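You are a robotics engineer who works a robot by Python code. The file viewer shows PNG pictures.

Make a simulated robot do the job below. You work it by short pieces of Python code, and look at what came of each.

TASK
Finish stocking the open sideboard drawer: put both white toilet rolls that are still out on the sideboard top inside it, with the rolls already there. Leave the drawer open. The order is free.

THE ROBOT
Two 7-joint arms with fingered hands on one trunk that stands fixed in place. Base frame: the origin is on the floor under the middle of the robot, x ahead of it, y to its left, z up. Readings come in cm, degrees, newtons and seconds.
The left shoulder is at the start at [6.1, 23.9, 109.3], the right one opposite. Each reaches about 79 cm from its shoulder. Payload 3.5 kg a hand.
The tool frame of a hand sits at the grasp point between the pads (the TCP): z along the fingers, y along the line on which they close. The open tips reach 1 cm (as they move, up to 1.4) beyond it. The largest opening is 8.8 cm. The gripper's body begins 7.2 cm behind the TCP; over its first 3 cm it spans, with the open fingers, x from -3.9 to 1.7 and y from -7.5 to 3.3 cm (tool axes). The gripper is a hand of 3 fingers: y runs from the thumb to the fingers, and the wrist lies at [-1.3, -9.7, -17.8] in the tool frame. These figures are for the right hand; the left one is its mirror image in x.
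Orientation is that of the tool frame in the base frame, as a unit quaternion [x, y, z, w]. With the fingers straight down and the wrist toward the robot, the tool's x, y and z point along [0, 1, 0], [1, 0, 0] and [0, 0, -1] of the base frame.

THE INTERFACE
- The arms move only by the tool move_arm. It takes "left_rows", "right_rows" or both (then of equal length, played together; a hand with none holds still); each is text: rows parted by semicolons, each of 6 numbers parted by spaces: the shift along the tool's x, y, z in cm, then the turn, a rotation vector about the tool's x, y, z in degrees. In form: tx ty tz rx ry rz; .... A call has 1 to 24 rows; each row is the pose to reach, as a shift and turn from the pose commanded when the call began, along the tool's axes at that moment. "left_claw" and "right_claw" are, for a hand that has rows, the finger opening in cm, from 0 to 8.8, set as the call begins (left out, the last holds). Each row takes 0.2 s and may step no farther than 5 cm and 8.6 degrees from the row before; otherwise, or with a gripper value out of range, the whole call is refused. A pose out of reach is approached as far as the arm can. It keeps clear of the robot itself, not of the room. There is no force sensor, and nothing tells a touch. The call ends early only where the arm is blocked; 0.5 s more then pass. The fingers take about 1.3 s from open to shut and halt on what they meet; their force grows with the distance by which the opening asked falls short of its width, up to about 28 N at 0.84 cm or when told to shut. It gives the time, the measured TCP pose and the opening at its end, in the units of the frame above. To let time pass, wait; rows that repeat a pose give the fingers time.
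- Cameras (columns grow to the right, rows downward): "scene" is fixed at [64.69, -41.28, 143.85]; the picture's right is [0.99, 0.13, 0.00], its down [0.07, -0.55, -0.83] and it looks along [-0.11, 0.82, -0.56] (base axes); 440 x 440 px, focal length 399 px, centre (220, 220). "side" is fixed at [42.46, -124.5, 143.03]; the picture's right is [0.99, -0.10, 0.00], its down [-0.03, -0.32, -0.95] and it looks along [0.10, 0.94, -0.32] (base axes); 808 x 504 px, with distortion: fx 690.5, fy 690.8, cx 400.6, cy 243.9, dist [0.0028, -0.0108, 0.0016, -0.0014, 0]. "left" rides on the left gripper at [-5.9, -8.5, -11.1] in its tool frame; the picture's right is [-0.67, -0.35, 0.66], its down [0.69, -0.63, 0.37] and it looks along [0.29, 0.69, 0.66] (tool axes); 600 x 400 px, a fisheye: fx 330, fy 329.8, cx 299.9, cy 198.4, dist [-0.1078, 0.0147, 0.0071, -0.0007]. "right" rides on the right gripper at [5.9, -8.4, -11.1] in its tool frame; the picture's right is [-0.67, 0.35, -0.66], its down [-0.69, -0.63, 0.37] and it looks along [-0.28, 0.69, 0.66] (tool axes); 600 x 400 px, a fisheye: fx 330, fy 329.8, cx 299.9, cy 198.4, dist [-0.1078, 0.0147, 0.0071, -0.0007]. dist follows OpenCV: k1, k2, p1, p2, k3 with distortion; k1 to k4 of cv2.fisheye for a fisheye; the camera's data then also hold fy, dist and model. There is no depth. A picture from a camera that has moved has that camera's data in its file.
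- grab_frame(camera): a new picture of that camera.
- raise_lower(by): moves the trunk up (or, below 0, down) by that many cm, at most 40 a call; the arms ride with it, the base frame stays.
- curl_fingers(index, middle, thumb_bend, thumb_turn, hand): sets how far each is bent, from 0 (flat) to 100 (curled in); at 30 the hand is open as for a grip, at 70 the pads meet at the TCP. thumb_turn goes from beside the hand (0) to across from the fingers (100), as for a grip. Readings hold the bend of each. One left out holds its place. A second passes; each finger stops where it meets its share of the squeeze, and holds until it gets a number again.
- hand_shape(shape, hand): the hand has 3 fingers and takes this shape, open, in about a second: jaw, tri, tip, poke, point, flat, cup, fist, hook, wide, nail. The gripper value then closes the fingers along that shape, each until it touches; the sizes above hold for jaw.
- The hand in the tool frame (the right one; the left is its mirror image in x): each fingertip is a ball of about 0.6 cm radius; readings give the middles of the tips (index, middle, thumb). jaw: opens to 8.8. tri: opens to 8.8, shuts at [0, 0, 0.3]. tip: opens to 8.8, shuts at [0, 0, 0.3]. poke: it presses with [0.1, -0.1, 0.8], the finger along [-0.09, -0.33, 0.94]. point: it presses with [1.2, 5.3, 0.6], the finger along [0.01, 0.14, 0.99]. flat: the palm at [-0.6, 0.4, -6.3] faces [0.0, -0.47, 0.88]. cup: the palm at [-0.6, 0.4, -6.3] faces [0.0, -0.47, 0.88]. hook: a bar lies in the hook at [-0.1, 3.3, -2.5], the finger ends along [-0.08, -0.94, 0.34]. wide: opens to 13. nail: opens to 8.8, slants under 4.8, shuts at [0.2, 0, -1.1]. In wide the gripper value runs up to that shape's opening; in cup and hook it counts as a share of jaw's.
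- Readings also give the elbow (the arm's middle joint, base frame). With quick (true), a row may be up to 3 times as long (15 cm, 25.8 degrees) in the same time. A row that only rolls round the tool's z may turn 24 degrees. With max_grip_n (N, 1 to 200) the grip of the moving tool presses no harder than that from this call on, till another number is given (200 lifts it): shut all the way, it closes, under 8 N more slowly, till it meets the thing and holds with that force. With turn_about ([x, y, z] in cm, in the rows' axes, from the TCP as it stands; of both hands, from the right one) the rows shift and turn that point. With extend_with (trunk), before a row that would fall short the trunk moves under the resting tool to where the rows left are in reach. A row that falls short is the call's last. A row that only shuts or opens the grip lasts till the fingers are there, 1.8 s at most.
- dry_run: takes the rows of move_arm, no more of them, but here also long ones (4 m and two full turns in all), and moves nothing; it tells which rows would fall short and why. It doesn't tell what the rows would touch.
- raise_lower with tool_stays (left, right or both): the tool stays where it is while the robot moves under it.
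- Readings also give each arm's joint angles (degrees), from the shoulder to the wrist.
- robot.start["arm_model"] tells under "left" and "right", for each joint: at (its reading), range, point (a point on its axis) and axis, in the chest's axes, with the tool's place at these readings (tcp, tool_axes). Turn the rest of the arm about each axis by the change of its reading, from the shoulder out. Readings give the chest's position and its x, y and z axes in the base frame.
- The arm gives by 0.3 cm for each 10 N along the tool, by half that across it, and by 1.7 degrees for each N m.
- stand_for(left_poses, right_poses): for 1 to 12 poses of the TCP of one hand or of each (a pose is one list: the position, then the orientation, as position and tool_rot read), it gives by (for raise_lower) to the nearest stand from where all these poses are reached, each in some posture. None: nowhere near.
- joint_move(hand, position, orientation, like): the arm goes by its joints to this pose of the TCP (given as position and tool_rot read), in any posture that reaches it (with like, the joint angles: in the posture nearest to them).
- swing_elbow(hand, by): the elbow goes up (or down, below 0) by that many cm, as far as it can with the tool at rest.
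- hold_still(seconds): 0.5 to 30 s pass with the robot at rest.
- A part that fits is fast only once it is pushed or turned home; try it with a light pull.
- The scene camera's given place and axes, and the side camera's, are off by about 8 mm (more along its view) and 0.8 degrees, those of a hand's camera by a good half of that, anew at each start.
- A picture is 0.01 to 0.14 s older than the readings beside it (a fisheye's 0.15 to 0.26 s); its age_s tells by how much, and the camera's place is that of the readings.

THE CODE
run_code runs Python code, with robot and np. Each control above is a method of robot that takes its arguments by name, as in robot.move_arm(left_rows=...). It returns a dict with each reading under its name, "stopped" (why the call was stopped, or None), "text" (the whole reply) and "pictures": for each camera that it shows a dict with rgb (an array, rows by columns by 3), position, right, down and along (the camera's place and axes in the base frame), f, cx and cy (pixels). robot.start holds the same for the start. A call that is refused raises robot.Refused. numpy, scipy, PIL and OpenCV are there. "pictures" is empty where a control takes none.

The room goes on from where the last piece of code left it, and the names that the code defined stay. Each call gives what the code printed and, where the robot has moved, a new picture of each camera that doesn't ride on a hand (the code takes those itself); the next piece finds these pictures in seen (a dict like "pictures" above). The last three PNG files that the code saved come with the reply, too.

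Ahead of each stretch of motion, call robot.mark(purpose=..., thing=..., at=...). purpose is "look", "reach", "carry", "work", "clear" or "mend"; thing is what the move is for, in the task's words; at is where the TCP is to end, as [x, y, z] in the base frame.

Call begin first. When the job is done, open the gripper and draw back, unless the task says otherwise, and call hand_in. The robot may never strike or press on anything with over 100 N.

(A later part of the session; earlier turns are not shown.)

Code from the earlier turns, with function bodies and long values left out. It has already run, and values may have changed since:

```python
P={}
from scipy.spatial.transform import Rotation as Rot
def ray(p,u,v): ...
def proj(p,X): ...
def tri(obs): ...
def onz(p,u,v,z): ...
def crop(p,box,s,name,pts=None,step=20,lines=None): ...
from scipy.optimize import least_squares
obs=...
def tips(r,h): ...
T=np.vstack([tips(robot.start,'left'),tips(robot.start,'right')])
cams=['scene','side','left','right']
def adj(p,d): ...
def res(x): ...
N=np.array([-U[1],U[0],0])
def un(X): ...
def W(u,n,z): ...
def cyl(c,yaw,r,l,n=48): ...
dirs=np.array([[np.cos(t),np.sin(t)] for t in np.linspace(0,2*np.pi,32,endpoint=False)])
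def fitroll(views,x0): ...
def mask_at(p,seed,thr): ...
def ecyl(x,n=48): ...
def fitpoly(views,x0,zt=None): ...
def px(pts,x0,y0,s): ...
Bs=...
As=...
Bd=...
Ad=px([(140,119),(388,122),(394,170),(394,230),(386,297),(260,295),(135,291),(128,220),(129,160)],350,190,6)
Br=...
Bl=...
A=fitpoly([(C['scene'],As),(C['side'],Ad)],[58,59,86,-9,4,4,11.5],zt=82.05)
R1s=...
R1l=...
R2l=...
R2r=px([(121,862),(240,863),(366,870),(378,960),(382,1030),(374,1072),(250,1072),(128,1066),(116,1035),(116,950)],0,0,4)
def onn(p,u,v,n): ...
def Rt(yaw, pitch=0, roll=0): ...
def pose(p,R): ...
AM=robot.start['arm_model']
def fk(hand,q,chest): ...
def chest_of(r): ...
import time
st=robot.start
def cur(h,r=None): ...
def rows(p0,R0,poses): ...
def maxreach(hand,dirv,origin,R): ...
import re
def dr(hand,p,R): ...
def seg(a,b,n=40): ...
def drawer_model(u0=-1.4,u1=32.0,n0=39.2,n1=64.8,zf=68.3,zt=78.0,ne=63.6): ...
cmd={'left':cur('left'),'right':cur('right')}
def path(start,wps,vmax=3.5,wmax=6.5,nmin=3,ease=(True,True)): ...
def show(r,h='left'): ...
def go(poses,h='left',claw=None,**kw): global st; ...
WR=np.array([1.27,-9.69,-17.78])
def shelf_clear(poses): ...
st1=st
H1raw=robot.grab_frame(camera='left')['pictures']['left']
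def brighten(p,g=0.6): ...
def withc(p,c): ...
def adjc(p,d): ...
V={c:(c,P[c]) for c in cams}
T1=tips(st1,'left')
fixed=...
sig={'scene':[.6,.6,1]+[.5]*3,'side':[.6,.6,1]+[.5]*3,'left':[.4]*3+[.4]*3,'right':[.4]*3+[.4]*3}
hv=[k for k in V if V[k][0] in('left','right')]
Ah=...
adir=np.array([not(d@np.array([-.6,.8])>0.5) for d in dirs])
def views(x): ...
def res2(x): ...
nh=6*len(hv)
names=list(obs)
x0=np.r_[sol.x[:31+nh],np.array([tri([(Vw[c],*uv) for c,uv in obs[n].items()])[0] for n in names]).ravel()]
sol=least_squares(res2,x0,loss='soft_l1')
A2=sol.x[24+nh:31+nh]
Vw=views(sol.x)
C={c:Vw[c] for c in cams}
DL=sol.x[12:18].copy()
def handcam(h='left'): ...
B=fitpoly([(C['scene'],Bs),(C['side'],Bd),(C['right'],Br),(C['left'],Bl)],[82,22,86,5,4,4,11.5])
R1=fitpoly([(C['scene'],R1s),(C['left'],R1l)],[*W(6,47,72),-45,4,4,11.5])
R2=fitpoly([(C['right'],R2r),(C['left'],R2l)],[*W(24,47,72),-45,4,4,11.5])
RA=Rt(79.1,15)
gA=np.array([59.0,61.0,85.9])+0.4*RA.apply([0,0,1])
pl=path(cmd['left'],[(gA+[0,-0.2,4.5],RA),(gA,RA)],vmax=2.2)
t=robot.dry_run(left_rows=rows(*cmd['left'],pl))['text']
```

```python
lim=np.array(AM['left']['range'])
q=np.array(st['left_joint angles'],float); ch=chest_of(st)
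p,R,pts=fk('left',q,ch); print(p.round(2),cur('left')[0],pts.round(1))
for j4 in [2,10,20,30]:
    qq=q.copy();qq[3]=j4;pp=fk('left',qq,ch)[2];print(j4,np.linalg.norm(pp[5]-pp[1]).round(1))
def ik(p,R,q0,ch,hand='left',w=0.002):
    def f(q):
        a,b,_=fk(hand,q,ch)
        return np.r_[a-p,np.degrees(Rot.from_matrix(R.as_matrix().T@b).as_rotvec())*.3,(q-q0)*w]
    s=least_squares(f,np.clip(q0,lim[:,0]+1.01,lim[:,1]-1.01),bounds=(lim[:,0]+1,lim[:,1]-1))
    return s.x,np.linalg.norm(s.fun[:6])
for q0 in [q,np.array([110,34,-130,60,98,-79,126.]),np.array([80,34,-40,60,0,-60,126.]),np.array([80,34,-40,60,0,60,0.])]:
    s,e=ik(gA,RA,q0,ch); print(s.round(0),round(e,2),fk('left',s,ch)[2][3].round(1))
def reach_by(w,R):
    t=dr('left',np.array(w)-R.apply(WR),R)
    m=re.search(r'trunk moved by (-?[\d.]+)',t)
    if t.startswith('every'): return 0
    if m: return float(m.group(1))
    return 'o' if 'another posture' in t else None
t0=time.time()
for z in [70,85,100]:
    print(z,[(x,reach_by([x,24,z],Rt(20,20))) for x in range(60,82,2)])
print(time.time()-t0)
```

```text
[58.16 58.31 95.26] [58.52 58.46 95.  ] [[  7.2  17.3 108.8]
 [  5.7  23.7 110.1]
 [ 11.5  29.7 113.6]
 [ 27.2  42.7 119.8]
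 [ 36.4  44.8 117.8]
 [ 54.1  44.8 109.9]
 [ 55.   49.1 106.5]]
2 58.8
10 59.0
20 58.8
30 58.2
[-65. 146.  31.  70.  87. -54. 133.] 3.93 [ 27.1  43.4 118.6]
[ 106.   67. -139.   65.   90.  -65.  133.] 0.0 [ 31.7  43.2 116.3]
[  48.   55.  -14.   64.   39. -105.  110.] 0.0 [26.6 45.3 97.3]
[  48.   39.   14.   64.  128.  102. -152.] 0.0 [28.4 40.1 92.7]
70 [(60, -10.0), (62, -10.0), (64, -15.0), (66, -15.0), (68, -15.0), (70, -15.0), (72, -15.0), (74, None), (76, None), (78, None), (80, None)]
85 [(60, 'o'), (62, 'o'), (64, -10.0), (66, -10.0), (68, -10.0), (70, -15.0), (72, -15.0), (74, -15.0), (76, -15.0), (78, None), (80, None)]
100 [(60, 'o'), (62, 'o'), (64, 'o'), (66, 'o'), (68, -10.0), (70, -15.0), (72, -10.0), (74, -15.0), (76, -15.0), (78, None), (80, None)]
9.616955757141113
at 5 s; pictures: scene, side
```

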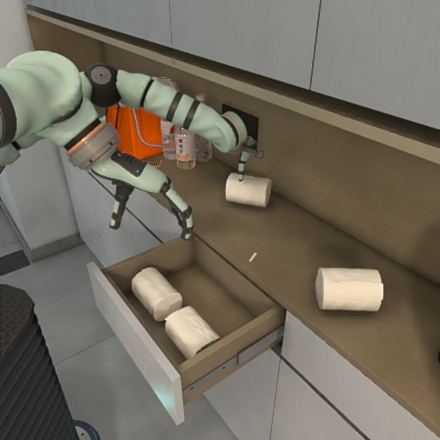

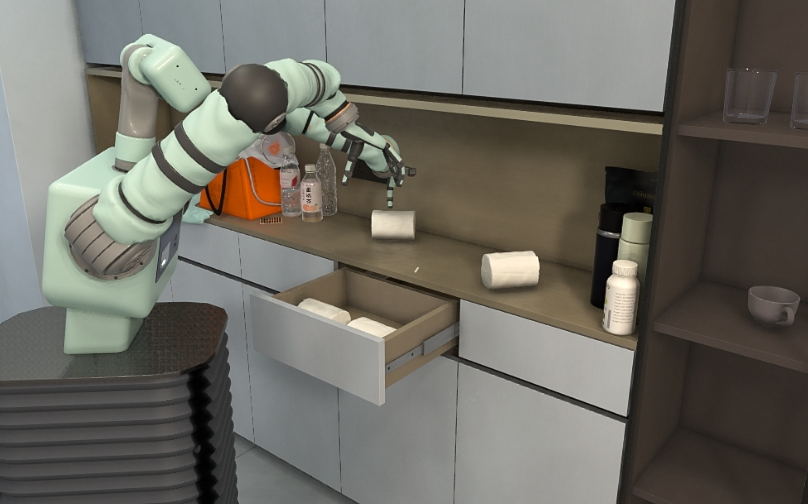

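```python
robot.mark(purpose='reach',thing='far toilet roll on the sideboard top',at=[float(v) for v in gA])
r=robot.raise_lower(by=-9,tool_stays='left'); st=r; show(r); print(r['text'])
st9=r
pl=path(cmd['left'],[(gA+[0,-0.2,4.5],RA),(gA,RA)],vmax=2.2)
RP=Rt(45,15)
seq=pl+[(gA+[0,0,4],RA),(W(3,72,90),Rt(65,15)),(W(7,58,89),RP),(W(7,57,78),RP),(W(7,58.5,71.8),RP)]
print(robot.dry_run(left_rows=rows(*cmd['left'],seq))['text'])
```

```text
t 7.1 stopped None pos [58.57 58.46 95.04] un [8.000e-02 8.275e+01 9.504e+01] grip 10.89 q [-36.6, 129.7, 51.7, 76.4, 98.3, -101.4, 125.1] elbow [25.59, 46.9, 111.8] [-15.07  51.26 111.8 ] chest [7.95, 0.18, 99.1] [-8.5, 37.0]
  err [ 0.01 -0.21  0.41] [-0.3 -0.2  0. ] tips [[-0.4, 6.16, -0.39], [0.81, 6.04, -0.35], [0.0, -6.17, -0.45]] [22.0, 23.0, 0.0, 100.0]
time: 7.1
left_position: [58.57, 58.46, 95.04]
left_tool_rot: [0.098, 0.986, 0.132, 0.015]
left_gripper_width: 10.89
left_shape: wide
left_bend: [22.0, 23.0, 0.0, 100.0]
left_fingertips: [[-0.4, 6.16, -0.39], [0.81, 6.04, -0.35], [0.0, -6.17, -0.45]]
left_joint angles: [-36.6, 129.7, 51.7, 76.4, 98.3, -101.4, 125.1]
left_elbow: [25.59, 46.9, 111.8]
right_position: [49.5, 1.93, 103.71]
right_tool_rot: [0.706, 0.708, -0.002, -0.001]
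right_gripper_width: 8.75
right_shape: jaw
right_bend: [30.0, 30.0, 30.0, 97.0]
right_fingertips: [[0.51, 4.88, 0.15], [-0.92, 5.0, 0.36], [0.01, -5.04, 0.07]]
right_joint angles: [154.8, 47.7, -91.7, 104.2, -111.7, 97.6, -121.8]
right_elbow: [33.78, -28.07, 122.31]
trunk travel left (down, up): [-8.5, 37.0]
chest position: [7.95, 0.18, 99.1]
chest axes: [[0.9357, -0.0005, -0.3529], [0.0, 1.0, -0.0015], [0.3529, 0.0014, 0.9357]]
every row is in reach
left fingertips at the last pose, as now bent (base frame): [[50.7, 40.0, 74.0], [49.8, 41.0, 73.9], [42.0, 31.9, 70.8]]
at 7 s; pictures: scene, side
```

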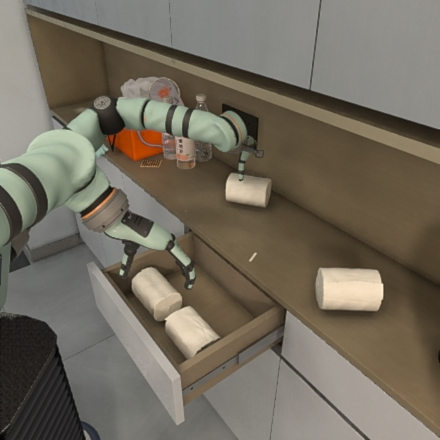

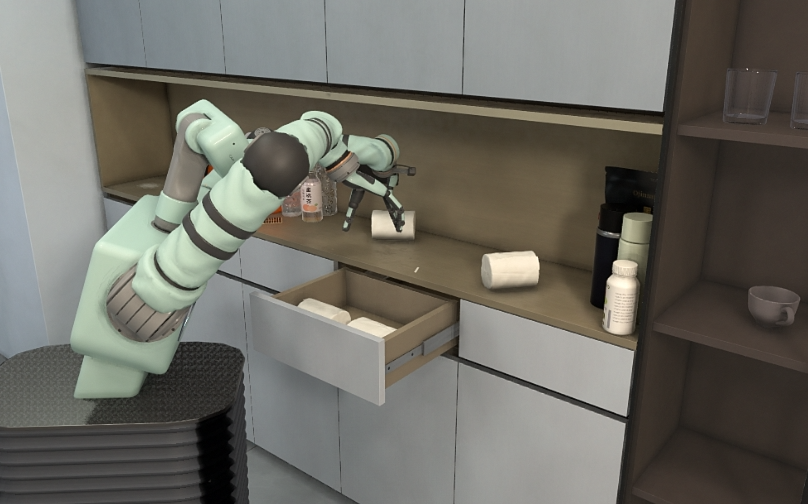

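```python
cmd['left']=cur('left')
pl=path(cmd['left'],[(gA+[0,-0.2,4.5],RA),(gA,RA)],vmax=2.2)
r=go(pl)
Ha=handcam()
crop(brighten(Ha),(0,0,600,400),2,'a.png',pts=np.vstack([ecyl(A2),tips(st,'left')]),step=50)
if not r['stopped'] and np.linalg.norm(cur('left')[0]-gA)<0.7:
    go([cmd['left']],claw=0.0,max_grip_n=15)
    Hb=handcam()
    crop(brighten(Hb),(0,0,600,400),2,'b.png',pts=np.vstack([ecyl(A2),tips(st,'left')]),step=50)
```

```text
t 8.6 stopped None pos [58.91 61.22 85.26] un [-1.63 84.94 85.26] grip 10.89 q [-48.5, 132.7, 46.1, 74.0, 91.8, -83.8, 127.2] elbow [27.11, 46.42, 109.49] [-13.65  51.99 109.49] chest [7.96, 0.18, 99.1] [-8.5, 37.0]
  err [-0.11  0.12 -0.25] [-0.1 -0.1 -0. ] tips [[-0.4, 6.16, -0.39], [0.81, 6.04, -0.35], [0.0, -6.17, -0.45]] [22.0, 23.0, 0.0, 100.0]
t 10.3 stopped None pos [58.91 61.2  85.28] un [-1.62 84.93 85.28] grip 6.94 q [-48.5, 132.7, 46.1, 74.0, 91.8, -83.8, 127.1] elbow [27.15, 46.37, 109.57] [-13.59  51.99 109.57] chest [7.96, 0.18, 99.1] [-8.5, 37.0]
  err [-0.11  0.1  -0.23] [-0.  -0.1 -0. ] tips [[-0.51, 3.73, 0.26], [0.94, 3.71, 0.25], [-0.02, -4.75, 0.21]] [42.0, 42.0, 34.0, 98.0]
at 10 s; pictures: scene, side, a.png, b.png
```

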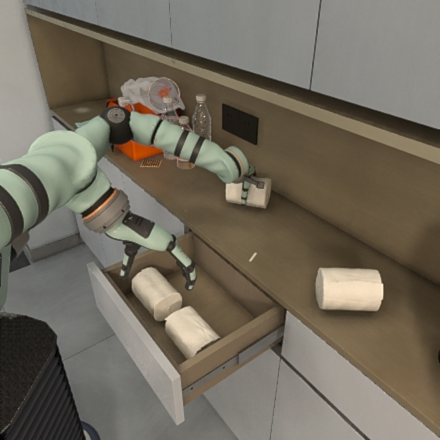

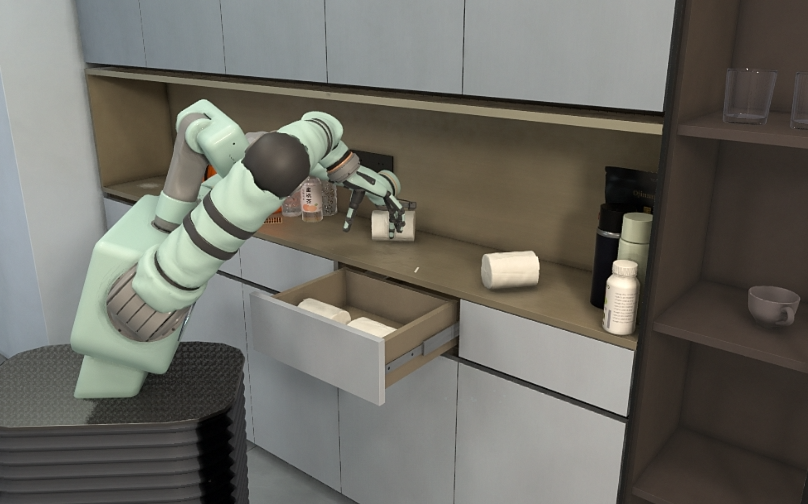

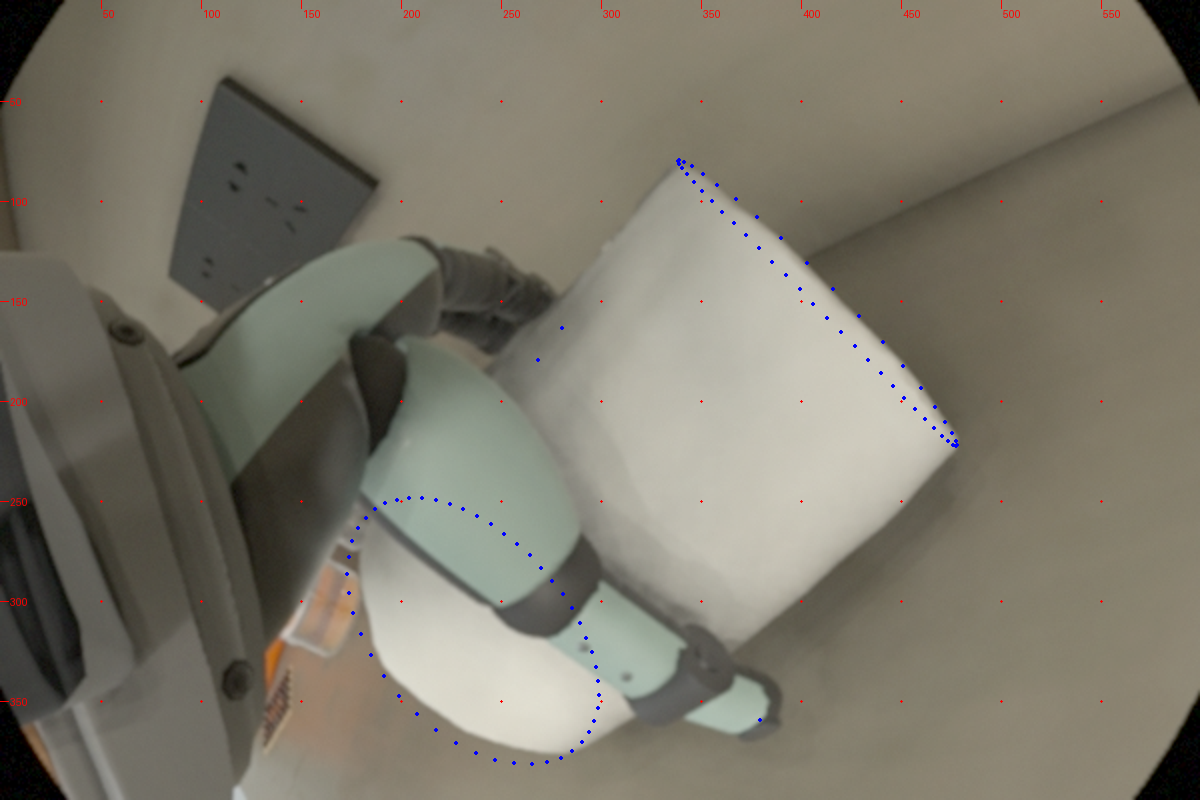

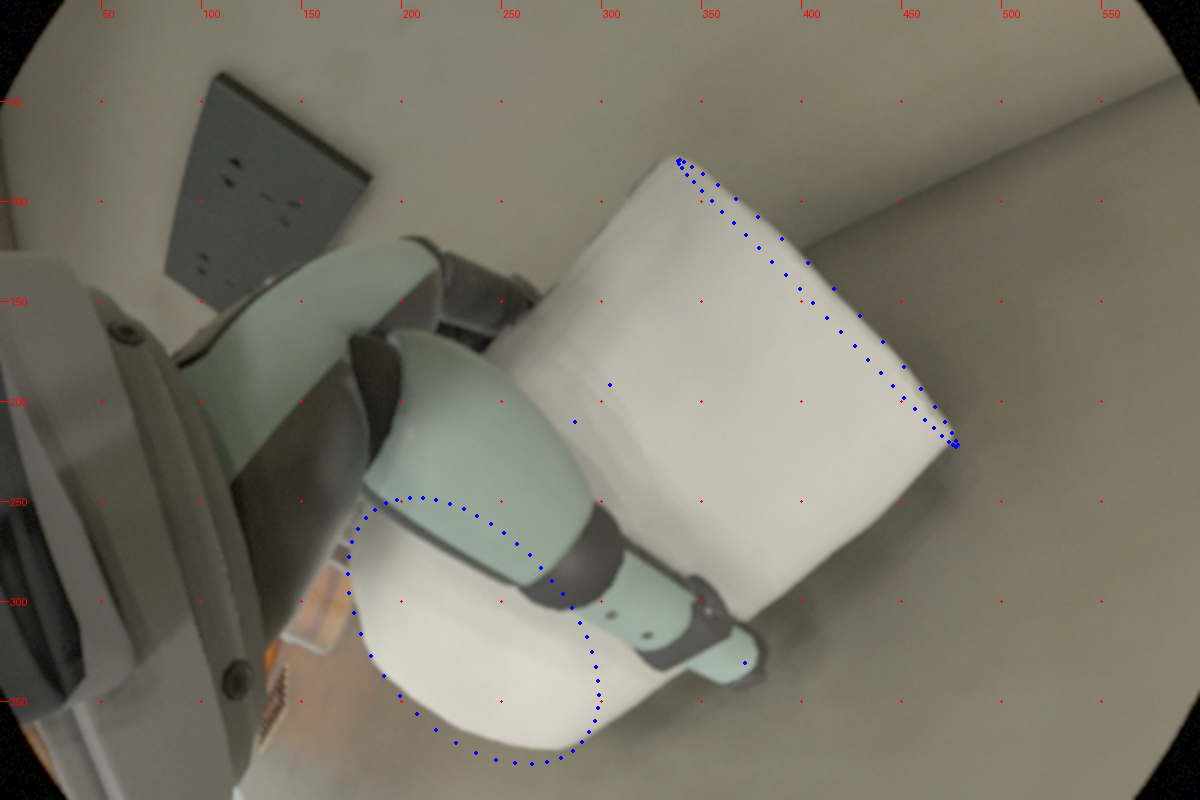

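```python
pg,Rg=cur('left')
rollA_t=Rg.inv().apply(ecyl(np.r_[A2[:4],4.15,4.08,11.6],24)-pg)
ringA=np.vstack([rollA_t[:24]*(1-s)+rollA_t[24:]*s for s in np.linspace(0,1,5)])
handpts=np.array([[0,5.6,0],[0,5.9,-1.5],[0,5.6,-3],[0,3.5,-7],[0,-5.7,0.3],[0,-5,0.9],[0,4.5,0.9]])
def counter_clear(poses,pts):
    o=[]
    for p,R in poses:
        X=p+R.apply(pts); n=X@N; z=X[:,2]
        o.append(round(float(np.hypot(np.maximum(64.3-n,0),np.maximum(np.maximum(z-81.95,79.9-z),0)).min()),1))
    return o
hovPA=W(6.5,58.0,81.0)
pl=path(cmd['left'],[(gA+[-0.3,-0.8,3.5],RA),(W(2.5,73,90.5),Rt(63,15)),(W(6,60,89.3),Rt(47,15)),(W(6.5,58.0,85.5),RP),(hovPA,RP)],vmax=3.0)
print(len(pl),counter_clear(pl,np.vstack([ringA,handpts])),shelf_clear(pl))
t=robot.dry_run(left_rows=rows(*cmd['left'],pl+[(W(6.5,58.5,71.5),RP)]))['text'];print(t)
if t.startswith('every'):
    robot.mark(purpose='carry',thing='far toilet roll, into the open drawer',at=[float(v) for v in W(6.5,58.5,71.5)])
    go(pl)
    H2=handcam()
    M=np.vstack([drawer_model(-1.85,31.7,39.5,65.2,67.9,77.7,64.3),ecyl(R1,24),ecyl(R2,24)])
    p,R=cur('left')
    crop(brighten(H2),(0,0,600,400),2,'a.png',pts=np.vstack([M,p+R.apply(rollA_t)]),step=50)
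```

```text
14 [1.7, 3.6, 4.3, 4.7, 5.0, 5.0, 4.9, 4.7, 4.5, 4.8, 4.3, 3.0, 1.8, 1.0] [20.0, 18.0, 17.4, 16.9, 16.8, 17.4, 18.7, 20.7, 22.8, 24.8, 27.4, 30.1, 31.8, 32.7]
every row is in reach
left fingertips at the last pose, as now bent (base frame): [[48.3, 38.5, 71.9], [47.4, 39.5, 71.9], [42.8, 33.6, 70.0]]
t 14.3 stopped None pos [45.4  36.48 80.99] un [ 6.31 57.9  80.99] grip 3.85 q [-32.0, 120.3, 42.4, 143.4, 80.6, -108.2, 159.7] elbow [21.87, 49.61, 109.02] [-19.62  50.54 109.02] chest [8.18, 0.2, 98.49] [-8.5, 37.0]
  err [-0.21  0.06 -0.01] [ 0.1  0.4 -0.3] tips [[-0.37, 1.1, 0.24], [0.95, 1.18, 0.36], [0.02, -3.27, 0.33]] [68.0, 65.0, 44.0, 100.0]
at 14 s; pictures: scene, side, a.png
```

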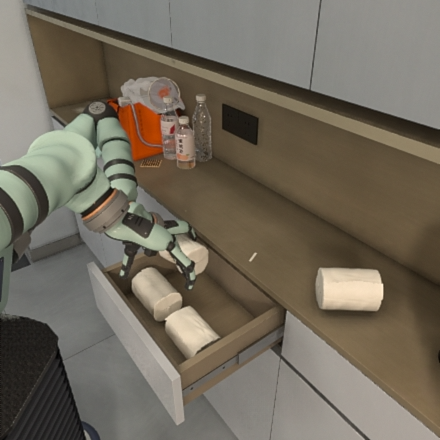

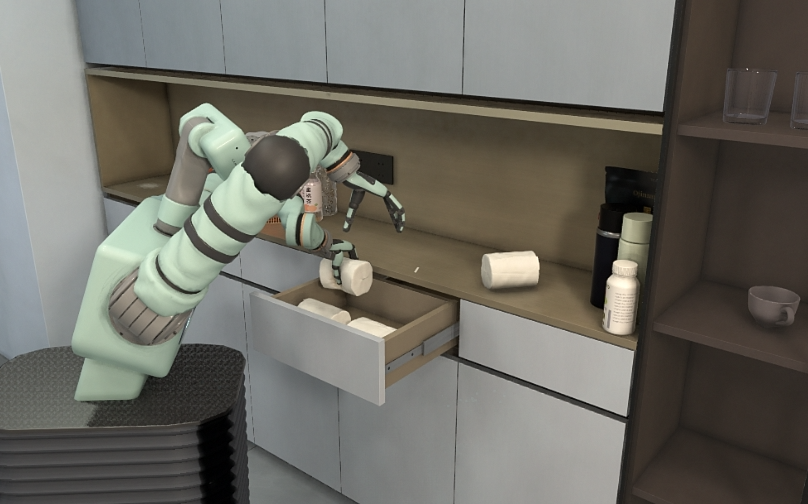

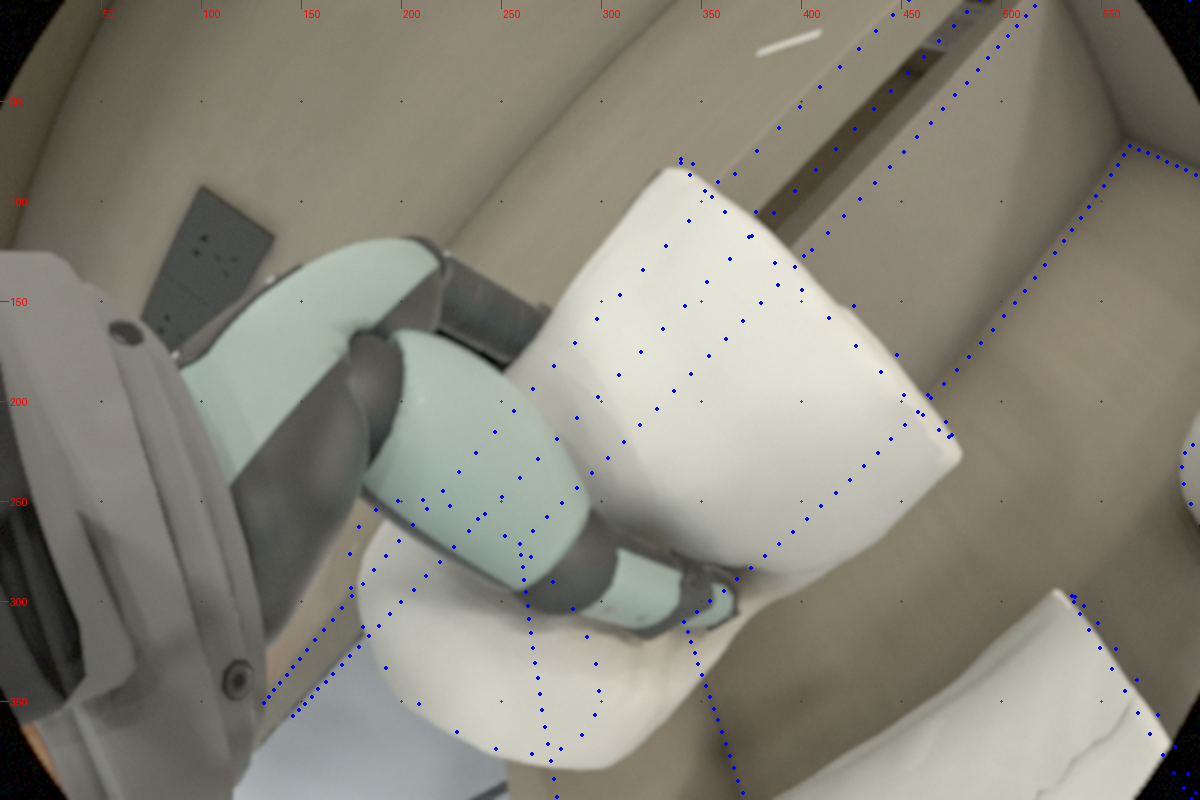

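```python
plA=W(6.6,58.7,71.5)
pl=path(cmd['left'],[(W(6.6,58.5,76),RP),(plA,RP)],vmax=2.4)
t=robot.dry_run(left_rows=rows(*cmd['left'],pl))['text'];print(len(pl),t)
if t.startswith('every'):
    r=go(pl)
    p,R=cur('left')
    H3=handcam()
    crop(brighten(H3),(0,0,600,400),2,'a.png',pts=np.vstack([M,p+R.apply(rollA_t)]),step=50)
    if not r['stopped'] and np.linalg.norm(p-plA)<0.7:
        robot.mark(purpose='clear',thing='far toilet roll, now in the drawer',at=[float(v) for v in W(7,56,88)])
        go([cmd['left']],claw=9.0)
        H4=handcam()
        crop(brighten(H4),(0,0,600,400),2,'b.png',pts=np.vstack([M,p+R.apply(rollA_t)]),step=50)
```

```text
5 every row is in reach
left fingertips at the last pose, as now bent (base frame): [[46.4, 36.4, 71.2], [45.4, 37.7, 71.1], [43.9, 34.9, 70.5]]
t 19.1 stopped None pos [45.92 36.85 71.5 ] un [ 6.41 58.53 71.5 ] grip 0.68 q [-57.0, 132.1, 45.5, 135.6, 62.4, -101.8, 172.8] elbow [27.85, 46.85, 106.31] [-13.44  52.82 106.31] chest [8.3, 0.13, 98.19] [-8.1, 37.4]
  err [-0.25  0.01 -0.  ] [ 0.   0.2 -0.2] tips [[-0.47, -0.1, 0.22], [1.1, -0.01, 0.46], [0.23, -3.04, 0.26]] [71.0, 71.0, 60.0, 100.0]
t 20.9 stopped None pos [46.07 36.82 71.5 ] un [ 6.54 58.61 71.5 ] grip 8.88 q [-57.0, 132.1, 45.4, 135.7, 62.4, -101.8, 172.8] elbow [27.74, 47.3, 106.1] [-13.83  53.06 106.1 ] chest [8.33, 0.12, 98.13] [-8.1, 37.4]
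  err [-0.1  -0.02 -0.  ] [ 0.3  0.3 -0.2] tips [[-0.45, 4.98, 0.18], [0.91, 5.03, 0.28], [-0.04, -5.07, 0.12]] [30.0, 29.0, 34.0, 97.0]
at 21 s; pictures: scene, side, a.png, b.png
```

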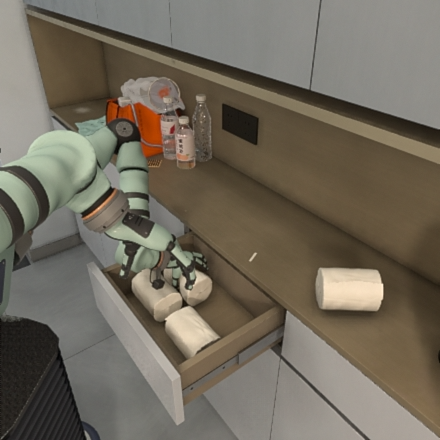

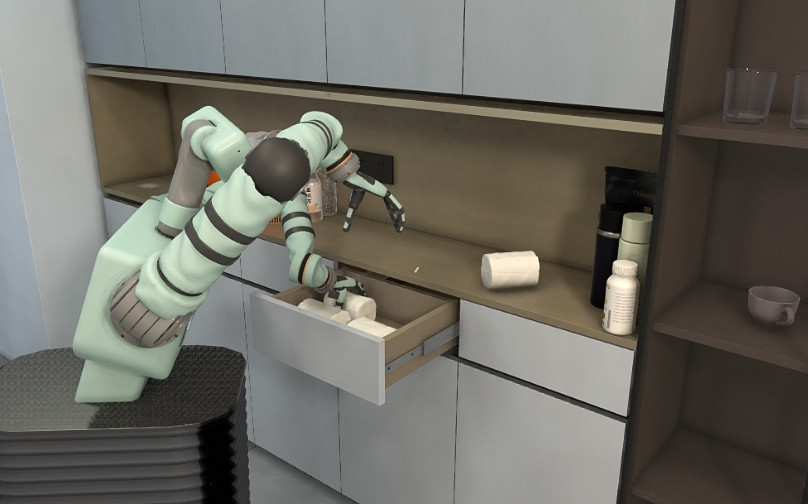

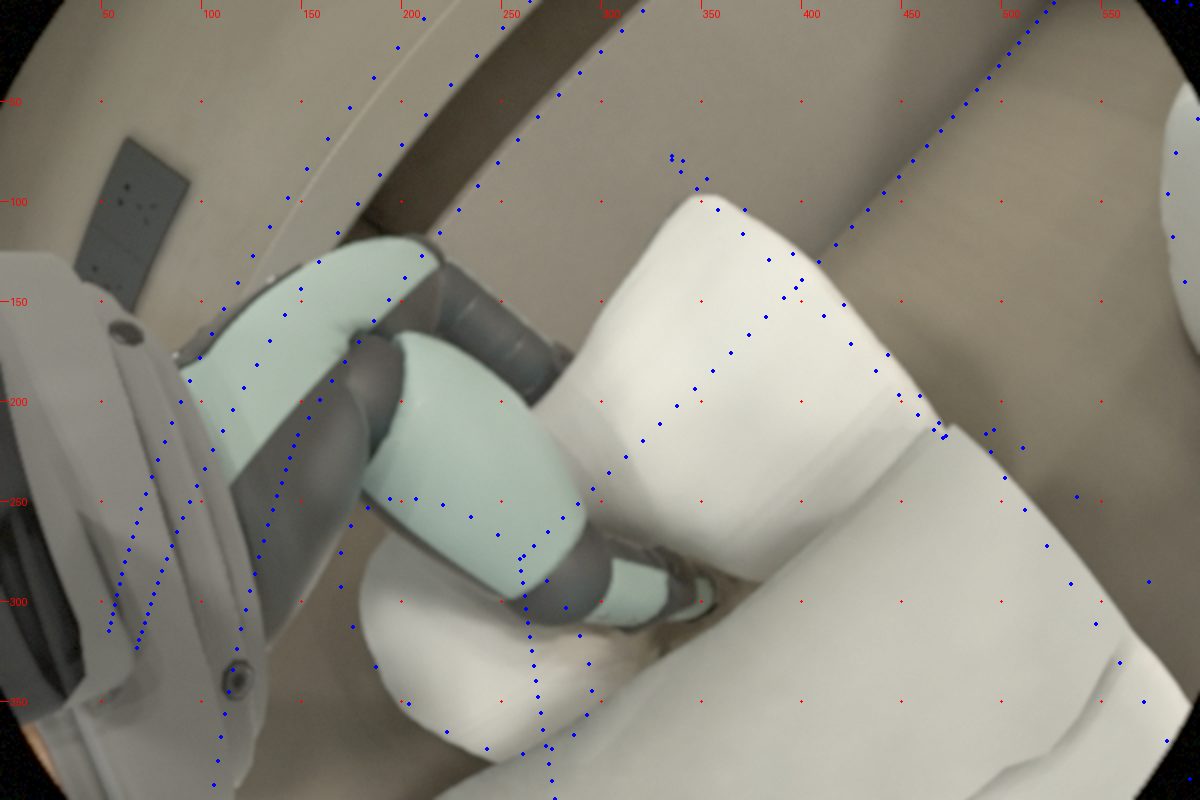

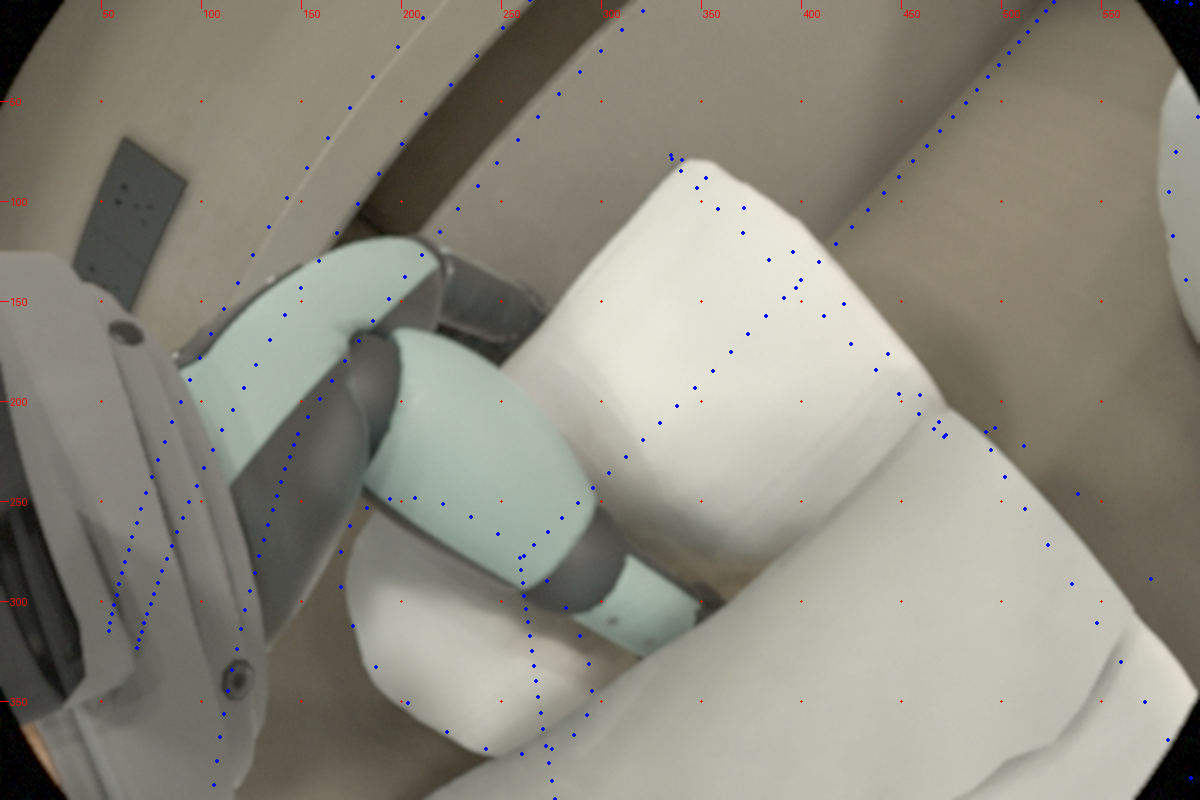

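```python
ch=chest_of(st); q=np.array(st['left_joint angles'],float)
print(ch, np.degrees(np.arcsin(ch[1][0,2])))
def chest_guess(z):
    pit=11.97+(109.46-z)*0.84; x=3.43+(109.46-z)*0.42
    return np.array([x,0.15,z]),Rot.from_euler('y',pit,degrees=True).as_matrix()
chL=chest_guess(90)
RB=Rt(94.4,0,-35); RPB=Rt(45,8,-35)
aB=np.array([np.cos(np.radians(4.4)),np.sin(np.radians(4.4)),0])
gB=B[:3]-0.8*aB
rng=np.random.default_rng(0)
def sols(p,R,ch,n=30):
    out=[]
    for i in range(n):
        q0=lim[:,0]+(lim[:,1]-lim[:,0])*rng.uniform(.15,.85,7)
        s,e=ik(p,R,q0,ch,w=0.0005)
        if e<0.1: out.append(s)
    return out
for nm,p,R in [('gB',gB,RB),('plB',W(23,58.6,71.7),RPB)]:
    print(nm)
    for s in sorted(sols(p,R,chL),key=lambda s:(s[5]>0,s[0])): print(s.round(0),fk('left',s,chL)[2][3].round(0))
```

```text
(array([ 8.33,  0.12, 98.13]), array([[ 9.301e-01,  0.000e+00,  3.674e-01],
       [-4.000e-04,  1.000e+00,  1.000e-03],
       [-3.674e-01, -1.100e-03,  9.301e-01]])) 21.555357644130744
gB
[ 106.   16.    2.   49.   14. -129.  150.] [47. 19. 86.]
[ 107.   12.    9.   49.    4. -126.  146.] [47. 18. 85.]
[ 108.    7.   23.   49.  -14. -119.  137.] [47. 16. 85.]
[ 109.    5.   26.   50.  -19. -117.  135.] [47. 15. 86.]
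[ 109.    5.   28.   50.  -21. -116.  134.] [46. 15. 86.]
[ 110.    4.   30.   50.  -24. -114.  133.] [46. 14. 86.]
[ 116.   -4.   55.   50.  -53. -100.  123.] [45. 11. 88.]
[120.  -6.  65.  50. -64. -94. 120.] [45. 10. 89.]
[120.  -6.  66.  50. -65. -94. 120.] [45. 10. 89.]
[125.  -8.  79.  50. -79. -87. 118.] [44.  8. 91.]
[126.  -8.  81.  50. -81. -86. 118.] [44.  8. 91.]
[128.  -8.  86.  50. -86. -84. 118.] [44.  8. 92.]
[ 107.   20.   -9.   49.  110.  133. -121.] [48. 21. 86.]
[ 107.    9.   17.   49.   89.  122. -123.] [47. 17. 85.]
[117.  37. -57.  50. 163. 130. -97.] [48. 27. 93.]
[ 118.   -5.   60.   50.   62.   97. -118.] [45. 10. 88.]
[ 127.   -8.   83.   50.   48.   85. -112.] [44.  8. 92.]
[ 127.   -8.   83.   50.   47.   85. -111.] [44.  8. 92.]
[ 128.   41.  -87.   50. -163.  117.  -80.] [47. 27. 97.]
[ 130.   41.  -90.   50. -159.  115.  -78.] [47. 27. 98.]
[ 133.   41.  -99.   50. -150.  111.  -74.] [47. 26. 99.]
[ 137.   40. -109.   50. -138.  105.  -70.] [ 46.  26. 101.]
[ 142.   37. -123.   50. -123.   97.  -65.] [ 46.  24. 102.]
plB
[  40.   24.    5.  140.   45. -123.  111.] [26. 34. 61.]
[  41.   52.   -7.  140.   54. -117.  136.] [27. 45. 69.]
[  42.    9.   12.  140.   37. -123.   95.] [26. 27. 60.]
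[  44.    4.   15.  140.   34. -122.   88.] [26. 24. 60.]
[  50.  -13.   25.  140.   23. -116.   67.] [27. 15. 61.]
[  52.  -17.   28.  140.   21. -114.   61.] [27. 13. 62.]
[  55.  -22.   33.  141.   17. -112.   54.] [28. 10. 64.]
[  55.  -22.   33.  141.   17. -112.   54.] [28. 10. 64.]
[  55.  -22.   33.  141.   17. -112.   54.] [28. 10. 64.]
[  55.  -22.   33.  141.   17. -112.   54.] [28. 10. 64.]
[  55.  -22.   33.  141.   17. -112.   54.] [28. 10. 64.]
[  55.  -22.   33.  141.   17. -112.   54.] [28. 10. 64.]
[  55.  -22.   33.  141.   17. -112.   54.] [28. 10. 64.]
[  56.   82.  -33.  141.   56. -101.  159.] [29. 51. 84.]
[ 66.  88. -46. 141.  54. -97. 164.] [30. 51. 88.]
[ 69.  89. -50. 141.  54. -96. 165.] [30. 51. 88.]
[ 76.  90. -58. 142.  53. -94. 167.] [30. 51. 90.]
[ 90.  93. -74. 142.  51. -91. 171.] [31. 50. 92.]
[ 90.  93. -74. 142.  51. -91. 171.] [31. 50. 92.]
[  40.   39.   -1.  140.  148.  121. -138.] [27. 40. 65.]
[  43.   64.  -14.  140.  163.  112. -108.] [28. 48. 75.]
[ 55. -22.  33. 141. 125. 112. 161.] [28. 10. 64.]
at 21 s; pictures: none, as the robot has not moved
```

```python
def ik_e(p,R,q0,ch,ez,we=0.3):
    def f(q):
        a,b,pts=fk('left',q,ch)
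        return np.r_[a-p,np.degrees(Rot.from_matrix(R.as_matrix().T@b).as_rotvec())*.3,(pts[3][2]-ez)*we*.1,(q-q0)*.0003]
    L=lim.copy();L[6]=[-220,220]
    s=least_squares(f,np.clip(q0,L[:,0]+1.01,L[:,1]-1.01),bounds=(L[:,0]+1,L[:,1]-1))
    return s.x,np.linalg.norm(s.fun[:6])
for cz in [109.4,104,98,90]:
    c=chest_guess(cz)
    for pit in [-5,8,20]:
        R=Rt(45,pit,-35); q0=np.array([40,60,-10,120,54,-110,140.]); out=[]
        for ez in [84,90,96,102]:
            s,e=ik_e(W(23,58.6,71.7),R,q0,c,ez); q0=s
            out.append('%s e%.1f el%s'%(s.round(0).astype(int).tolist(),e,un(fk('left',s,c)[2][3]).round(0).astype(int).tolist()))
        print(cz,pit,'wrist',un(W(23,58.6,71.7)+R.apply(WR)).round(0));print('   '+'\n   '.join(out))
```

```text
109.4 -5 wrist [12. 50. 86.]
   [24, 33, -17, 99, 30, -72, 110] e0.0 el[-15, 40, 84]
   [33, 49, -37, 100, 32, -67, 130] e0.0 el[-16, 46, 90]
   [46, 59, -59, 101, 32, -62, 147] e0.0 el[-15, 50, 96]
   [64, 64, -85, 101, 30, -58, 165] e0.0 el[-12, 52, 102]
109.4 8 wrist [12. 47. 84.]
   [23, 34, -24, 101, 10, -67, 117] e0.0 el[-16, 39, 84]
   [33, 50, -45, 102, 14, -70, 141] e0.0 el[-16, 46, 90]
   [48, 58, -68, 102, 17, -71, 160] e0.0 el[-14, 50, 96]
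   [68, 61, -95, 102, 19, -72, 180] e0.0 el[-10, 52, 102]
109.4 20 wrist [12. 45. 81.]
   [22, 35, -31, 100, -8, -65, 127] e0.0 el[-16, 39, 84]
   [35, 49, -53, 101, 0, -75, 151] e0.0 el[-16, 46, 90]
   [52, 56, -78, 101, 8, -82, 171] e0.0 el[-12, 50, 96]
   [73, 56, -107, 101, 17, -87, 192] e0.0 el[-7, 52, 102]
104 -5 wrist [12. 50. 86.]
   [32, 50, -25, 112, 40, -80, 128] e0.0 el[-17, 47, 84]
   [41, 63, -42, 113, 41, -74, 142] e0.0 el[-17, 51, 90]
   [57, 71, -64, 114, 39, -68, 156] e0.0 el[-15, 53, 96]
   [79, 74, -93, 114, 35, -62, 171] e0.0 el[-12, 55, 102]
104 8 wrist [12. 47. 84.]
   [31, 51, -33, 115, 22, -80, 135] e0.0 el[-17, 47, 84]
   [43, 62, -51, 115, 25, -80, 152] e0.0 el[-16, 51, 90]
   [61, 69, -75, 116, 26, -79, 168] e0.0 el[-14, 54, 96]
   [84, 69, -103, 116, 26, -78, 185] e0.0 el[-9, 55, 102]
104 20 wrist [12. 45. 81.]
   [32, 52, -40, 114, 7, -82, 142] e0.0 el[-17, 47, 84]
   [47, 62, -61, 115, 12, -88, 160] e0.0 el[-15, 51, 90]
   [67, 66, -86, 116, 18, -92, 178] e0.0 el[-11, 54, 96]
   [89, 63, -115, 115, 24, -94, 197] e0.0 el[-6, 55, 102]
98 -5 wrist [12. 50. 86.]
   [40, 65, -27, 124, 52, -88, 141] e0.0 el[-17, 52, 84]
   [52, 76, -44, 125, 51, -80, 151] e0.0 el[-16, 54, 90]
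   [72, 83, -70, 126, 48, -72, 162] e0.0 el[-15, 56, 96]
   [101, 83, -106, 126, 42, -65, 174] e0.0 el[-12, 56, 102]
98 8 wrist [12. 47. 84.]
   [41, 65, -35, 127, 36, -91, 147] e0.0 el[-17, 52, 84]
   [56, 75, -55, 128, 36, -88, 160] e0.0 el[-15, 55, 90]
   [78, 80, -82, 129, 35, -85, 174] e0.0 el[-13, 56, 96]
   [105, 78, -115, 128, 33, -82, 188] e0.0 el[-9, 57, 102]
98 20 wrist [12. 45. 81.]
   [44, 65, -45, 128, 22, -96, 153] e0.0 el[-16, 52, 84]
   [61, 73, -67, 129, 25, -98, 169] e0.0 el[-14, 55, 90]
   [85, 76, -96, 129, 29, -99, 184] e0.0 el[-10, 57, 96]
   [109, 70, -126, 129, 32, -99, 201] e0.0 el[-4, 57, 102]
90 -5 wrist [12. 50. 86.]
   [52, 82, -22, 136, 70, -94, 152] e0.0 el[-16, 56, 84]
   [68, 92, -44, 137, 67, -83, 158] e0.0 el[-16, 57, 90]
   [109, 97, -92, 138, 60, -73, 164] e0.0 el[-15, 57, 96]
   [152, 91, -141, 137, 52, -63, 174] e0.0 el[-12, 56, 102]
90 8 wrist [12. 47. 84.]
   [56, 82, -33, 141, 56, -101, 159] e0.0 el[-15, 57, 84]
   [76, 91, -58, 142, 53, -94, 167] e0.0 el[-14, 57, 90]
   [115, 93, -103, 142, 48, -87, 177] e0.0 el[-12, 57, 96]
   [147, 85, -141, 141, 43, -81, 189] e0.0 el[-9, 56, 102]
90 20 wrist [12. 45. 81.]
   [59, 80, -44, 143, 43, -109, 164] e0.0 el[-14, 57, 83]
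   [62, 82, -48, 143, 43, -109, 166] e0.1 el[-14, 57, 84]
   [66, 83, -52, 143, 43, -108, 167] e0.1 el[-14, 58, 85]
   [69, 84, -56, 143, 43, -108, 169] e0.2 el[-13, 58, 86]
at 21 s; pictures: none, as the robot has not moved
```

```python
ch=chest_of(st); q=np.array(st['left_joint angles'],float)
exitp=W(11,56.0,92); Rex=Rt(45,12,-5)
qs,e=ik(exitp,Rex,np.array([-25,120,42,138,82,-108,155.]),ch); print(qs.round(0),e,fk('left',qs,ch)[2][3].round(0))
def sweep(qs,qe,ch):
    for s in np.linspace(0,1,9):
        p,R,pts=fk('left',qs+(qe-qs)*s,ch)
        print('  %.2f'%s,'tcp',p.round(0),un(p).round(0),'wrist',pts[5].round(0),un(pts[5]).round(0),'elbow',pts[3].round(0),un(pts[3]).round(0),'z',R[:,2].round(1))
for hp,Rh in [(np.array([68,22,101.]),Rt(90,0,-35)),(np.array([60,23,100.]),Rt(70,5,-30))]:
  for q0 in [np.array([90,30,-20,80,40,-120,150.]),np.array([90,50,-50,80,50,-120,165.])]:
    qe,e=ik(hp,Rh,q0,ch); print(hp,qe.round(0),round(e,2)); sweep(qs,qe,ch)
```

```text
[ -13.  121.   52.  137.  108. -113.  151.] 0.0006391712352272682 [ 21.  49. 111.]
[ 68.  22. 101.] [  94.    4.   13.   86.   20. -163.  148.] 0.0
  0.00 tcp [47. 32. 92.] [11. 56. 92.] wrist [ 36.  25. 107.] [  8.  43. 107.] elbow [ 21.  49. 111.] [-19.  49. 111.] z [ 0.2  0.1 -1. ]
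  0.12 tcp [ 51.  40. 100.] [  7.  64. 100.] wrist [ 37.  31. 111.] [  4.  48. 111.] elbow [ 18.  52. 106.] [-25.  49. 106.] z [ 0.5  0.1 -0.9]
  0.25 tcp [ 51.  49. 104.] [  1.  71. 104.] wrist [ 37.  38. 113.] [ -1.  53. 113.] elbow [17. 54. 99.] [-26.  50.  99.] z [ 0.7  0.1 -0.7]
  0.38 tcp [ 51.  56. 103.] [ -3.  76. 103.] wrist [ 38.  44. 111.] [ -4.  58. 111.] elbow [20. 53. 91.] [-24.  51.  91.] z [ 0.7  0.2 -0.6]
  0.50 tcp [54. 58. 98.] [-3. 79. 98.] wrist [ 42.  46. 109.] [ -3.  62. 109.] elbow [25. 49. 85.] [-17.  52.  85.] z [ 0.7  0.2 -0.6]
  0.62 tcp [58. 55. 94.] [ 2. 80. 94.] wrist [ 47.  44. 106.] [  2.  64. 106.] elbow [31. 43. 82.] [-8. 53. 82.] z [ 0.7  0.1 -0.7]
  0.75 tcp [64. 47. 92.] [12. 79. 92.] wrist [ 53.  37. 106.] [ 12.  64. 106.] elbow [38. 35. 82.] [ 2. 51. 82.] z [ 0.7  0.  -0.8]
  0.88 tcp [68. 35. 95.] [23. 73. 95.] wrist [ 57.  26. 109.] [ 22.  59. 109.] elbow [42. 26. 85.] [11. 48. 85.] z [ 0.6 -0.  -0.8]
  1.00 tcp [ 68.  22. 101.] [ 33.  64. 101.] wrist [ 57.  12. 115.] [ 31.  49. 115.] elbow [43. 16. 90.] [19. 41. 90.] z [ 0.6  0.  -0.8]
[ 68.  22. 101.] [  94.    4.   13.   86.   20. -163.  148.] 0.0
  0.00 tcp [47. 32. 92.] [11. 56. 92.] wrist [ 36.  25. 107.] [  8.  43. 107.] elbow [ 21.  49. 111.] [-19.  49. 111.] z [ 0.2  0.1 -1. ]
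  0.12 tcp [ 51.  40. 100.] [  7.  64. 100.] wrist [ 37.  31. 111.] [  4.  48. 111.] elbow [ 18.  52. 106.] [-25.  49. 106.] z [ 0.5  0.1 -0.9]
  0.25 tcp [ 51.  49. 104.] [  1.  71. 104.] wrist [ 37.  38. 113.] [ -1.  53. 113.] elbow [17. 54. 99.] [-26.  50.  99.] z [ 0.7  0.1 -0.7]
  0.38 tcp [ 51.  56. 103.] [ -3.  76. 103.] wrist [ 38.  44. 111.] [ -4.  58. 111.] elbow [20. 53. 91.] [-24.  51.  91.] z [ 0.7  0.2 -0.6]
  0.50 tcp [54. 58. 98.] [-3. 79. 98.] wrist [ 42.  46. 109.] [ -3.  62. 109.] elbow [25. 49. 85.] [-17.  52.  85.] z [ 0.7  0.2 -0.6]
  0.62 tcp [58. 55. 94.] [ 2. 80. 94.] wrist [ 47.  44. 106.] [  2.  64. 106.] elbow [31. 43. 82.] [-8. 53. 82.] z [ 0.7  0.1 -0.7]
  0.75 tcp [64. 47. 92.] [12. 79. 92.] wrist [ 53.  37. 106.] [ 12.  64. 106.] elbow [38. 35. 82.] [ 2. 51. 82.] z [ 0.7  0.  -0.8]
  0.88 tcp [68. 35. 95.] [23. 73. 95.] wrist [ 57.  26. 109.] [ 22.  59. 109.] elbow [42. 26. 85.] [11. 48. 85.] z [ 0.6 -0.  -0.8]
  1.00 tcp [ 68.  22. 101.] [ 33.  64. 101.] wrist [ 57.  12. 115.] [ 31.  49. 115.] elbow [43. 16. 90.] [19. 41. 90.] z [ 0.6  0.  -0.8]
[ 60.  23. 100.] [  88.   -5.   19.  114.   15. -163.  112.] 0.0
  0.00 tcp [47. 32. 92.] [11. 56. 92.] wrist [ 36.  25. 107.] [  8.  43. 107.] elbow [ 21.  49. 111.] [-19.  49. 111.] z [ 0.2  0.1 -1. ]
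  0.12 tcp [50. 39. 99.] [ 7. 63. 99.] wrist [ 35.  31. 110.] [  3.  47. 110.] elbow [ 17.  52. 106.] [-25.  49. 106.] z [ 0.5  0.1 -0.9]
  0.25 tcp [ 50.  47. 103.] [  2.  68. 103.] wrist [ 35.  36. 111.] [ -1.  50. 111.] elbow [16. 54. 98.] [-27.  50.  98.] z [ 0.6  0.2 -0.8]
  0.38 tcp [ 50.  52. 102.] [ -2.  72. 102.] wrist [ 35.  40. 110.] [ -4.  53. 110.] elbow [19. 53. 90.] [-24.  51.  90.] z [ 0.7  0.2 -0.7]
  0.50 tcp [51. 54. 99.] [-2. 74. 99.] wrist [ 37.  42. 107.] [ -3.  56. 107.] elbow [24. 49. 83.] [-17.  51.  83.] z [ 0.7  0.2 -0.7]
  0.62 tcp [54. 51. 96.] [ 2. 75. 96.] wrist [ 41.  40. 106.] [  1.  57. 106.] elbow [30. 42. 79.] [-8. 51. 79.] z [ 0.7  0.1 -0.7]
  0.75 tcp [58. 45. 94.] [10. 73. 94.] wrist [ 45.  34. 106.] [  8.  56. 106.] elbow [36. 33. 79.] [ 2. 49. 79.] z [ 0.6  0.  -0.8]
  0.88 tcp [61. 34. 96.] [19. 67. 96.] wrist [ 48.  26. 109.] [ 15.  52. 109.] elbow [40. 23. 82.] [12. 44. 82.] z [ 0.6 -0.1 -0.8]
  1.00 tcp [ 60.  23. 100.] [ 26.  59. 100.] wrist [ 47.  16. 114.] [ 22.  45. 114.] elbow [40. 13. 86.] [19. 37. 86.] z [ 0.5 -0.1 -0.9]
[ 60.  23. 100.] [ 169.   66. -133.  113.  111.  -92.  171.] 0.84
  0.00 tcp [47. 32. 92.] [11. 56. 92.] wrist [ 36.  25. 107.] [  8.  43. 107.] elbow [ 21.  49. 111.] [-19.  49. 111.] z [ 0.2  0.1 -1. ]
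  0.12 tcp [48. 36. 92.] [ 9. 59. 92.] wrist [ 37.  29. 108.] [  6.  47. 108.] elbow [ 19.  51. 109.] [-23.  49. 109.] z [ 0.3 -0.  -1. ]
  0.25 tcp [50. 36. 91.] [10. 61. 91.] wrist [ 39.  32. 107.] [  5.  50. 107.] elbow [ 19.  52. 106.] [-23.  50. 106.] z [ 0.3 -0.2 -0.9]
  0.38 tcp [52. 34. 89.] [13. 61. 89.] wrist [ 42.  32. 106.] [  7.  52. 106.] elbow [ 22.  52. 103.] [-22.  52. 103.] z [ 0.3 -0.4 -0.9]
  0.50 tcp [54. 29. 88.] [18. 59. 88.] wrist [ 45.  29. 106.] [ 11.  52. 106.] elbow [ 26.  51. 102.] [-18.  54. 102.] z [ 0.2 -0.5 -0.8]
  0.62 tcp [56. 23. 88.] [23. 56. 88.] wrist [ 47.  25. 106.] [ 16.  51. 106.] elbow [ 30.  48. 104.] [-13.  56. 104.] z [ 0.2 -0.5 -0.8]
  0.75 tcp [57. 19. 90.] [27. 54. 90.] wrist [ 48.  20. 108.] [ 20.  48. 108.] elbow [ 33.  45. 109.] [ -8.  55. 109.] z [ 0.2 -0.4 -0.9]
  0.88 tcp [59. 19. 93.] [28. 55. 93.] wrist [ 48.  17. 110.] [ 22.  46. 110.] elbow [ 33.  41. 116.] [ -6.  52. 116.] z [ 0.3 -0.3 -0.9]
  1.00 tcp [ 60.  23. 100.] [ 26.  59. 100.] wrist [ 47.  17. 114.] [ 22.  45. 114.] elbow [ 29.  37. 122.] [ -6.  46. 122.] z [ 0.5 -0.1 -0.9]
at 21 s; pictures: none, as the robot has not moved
```

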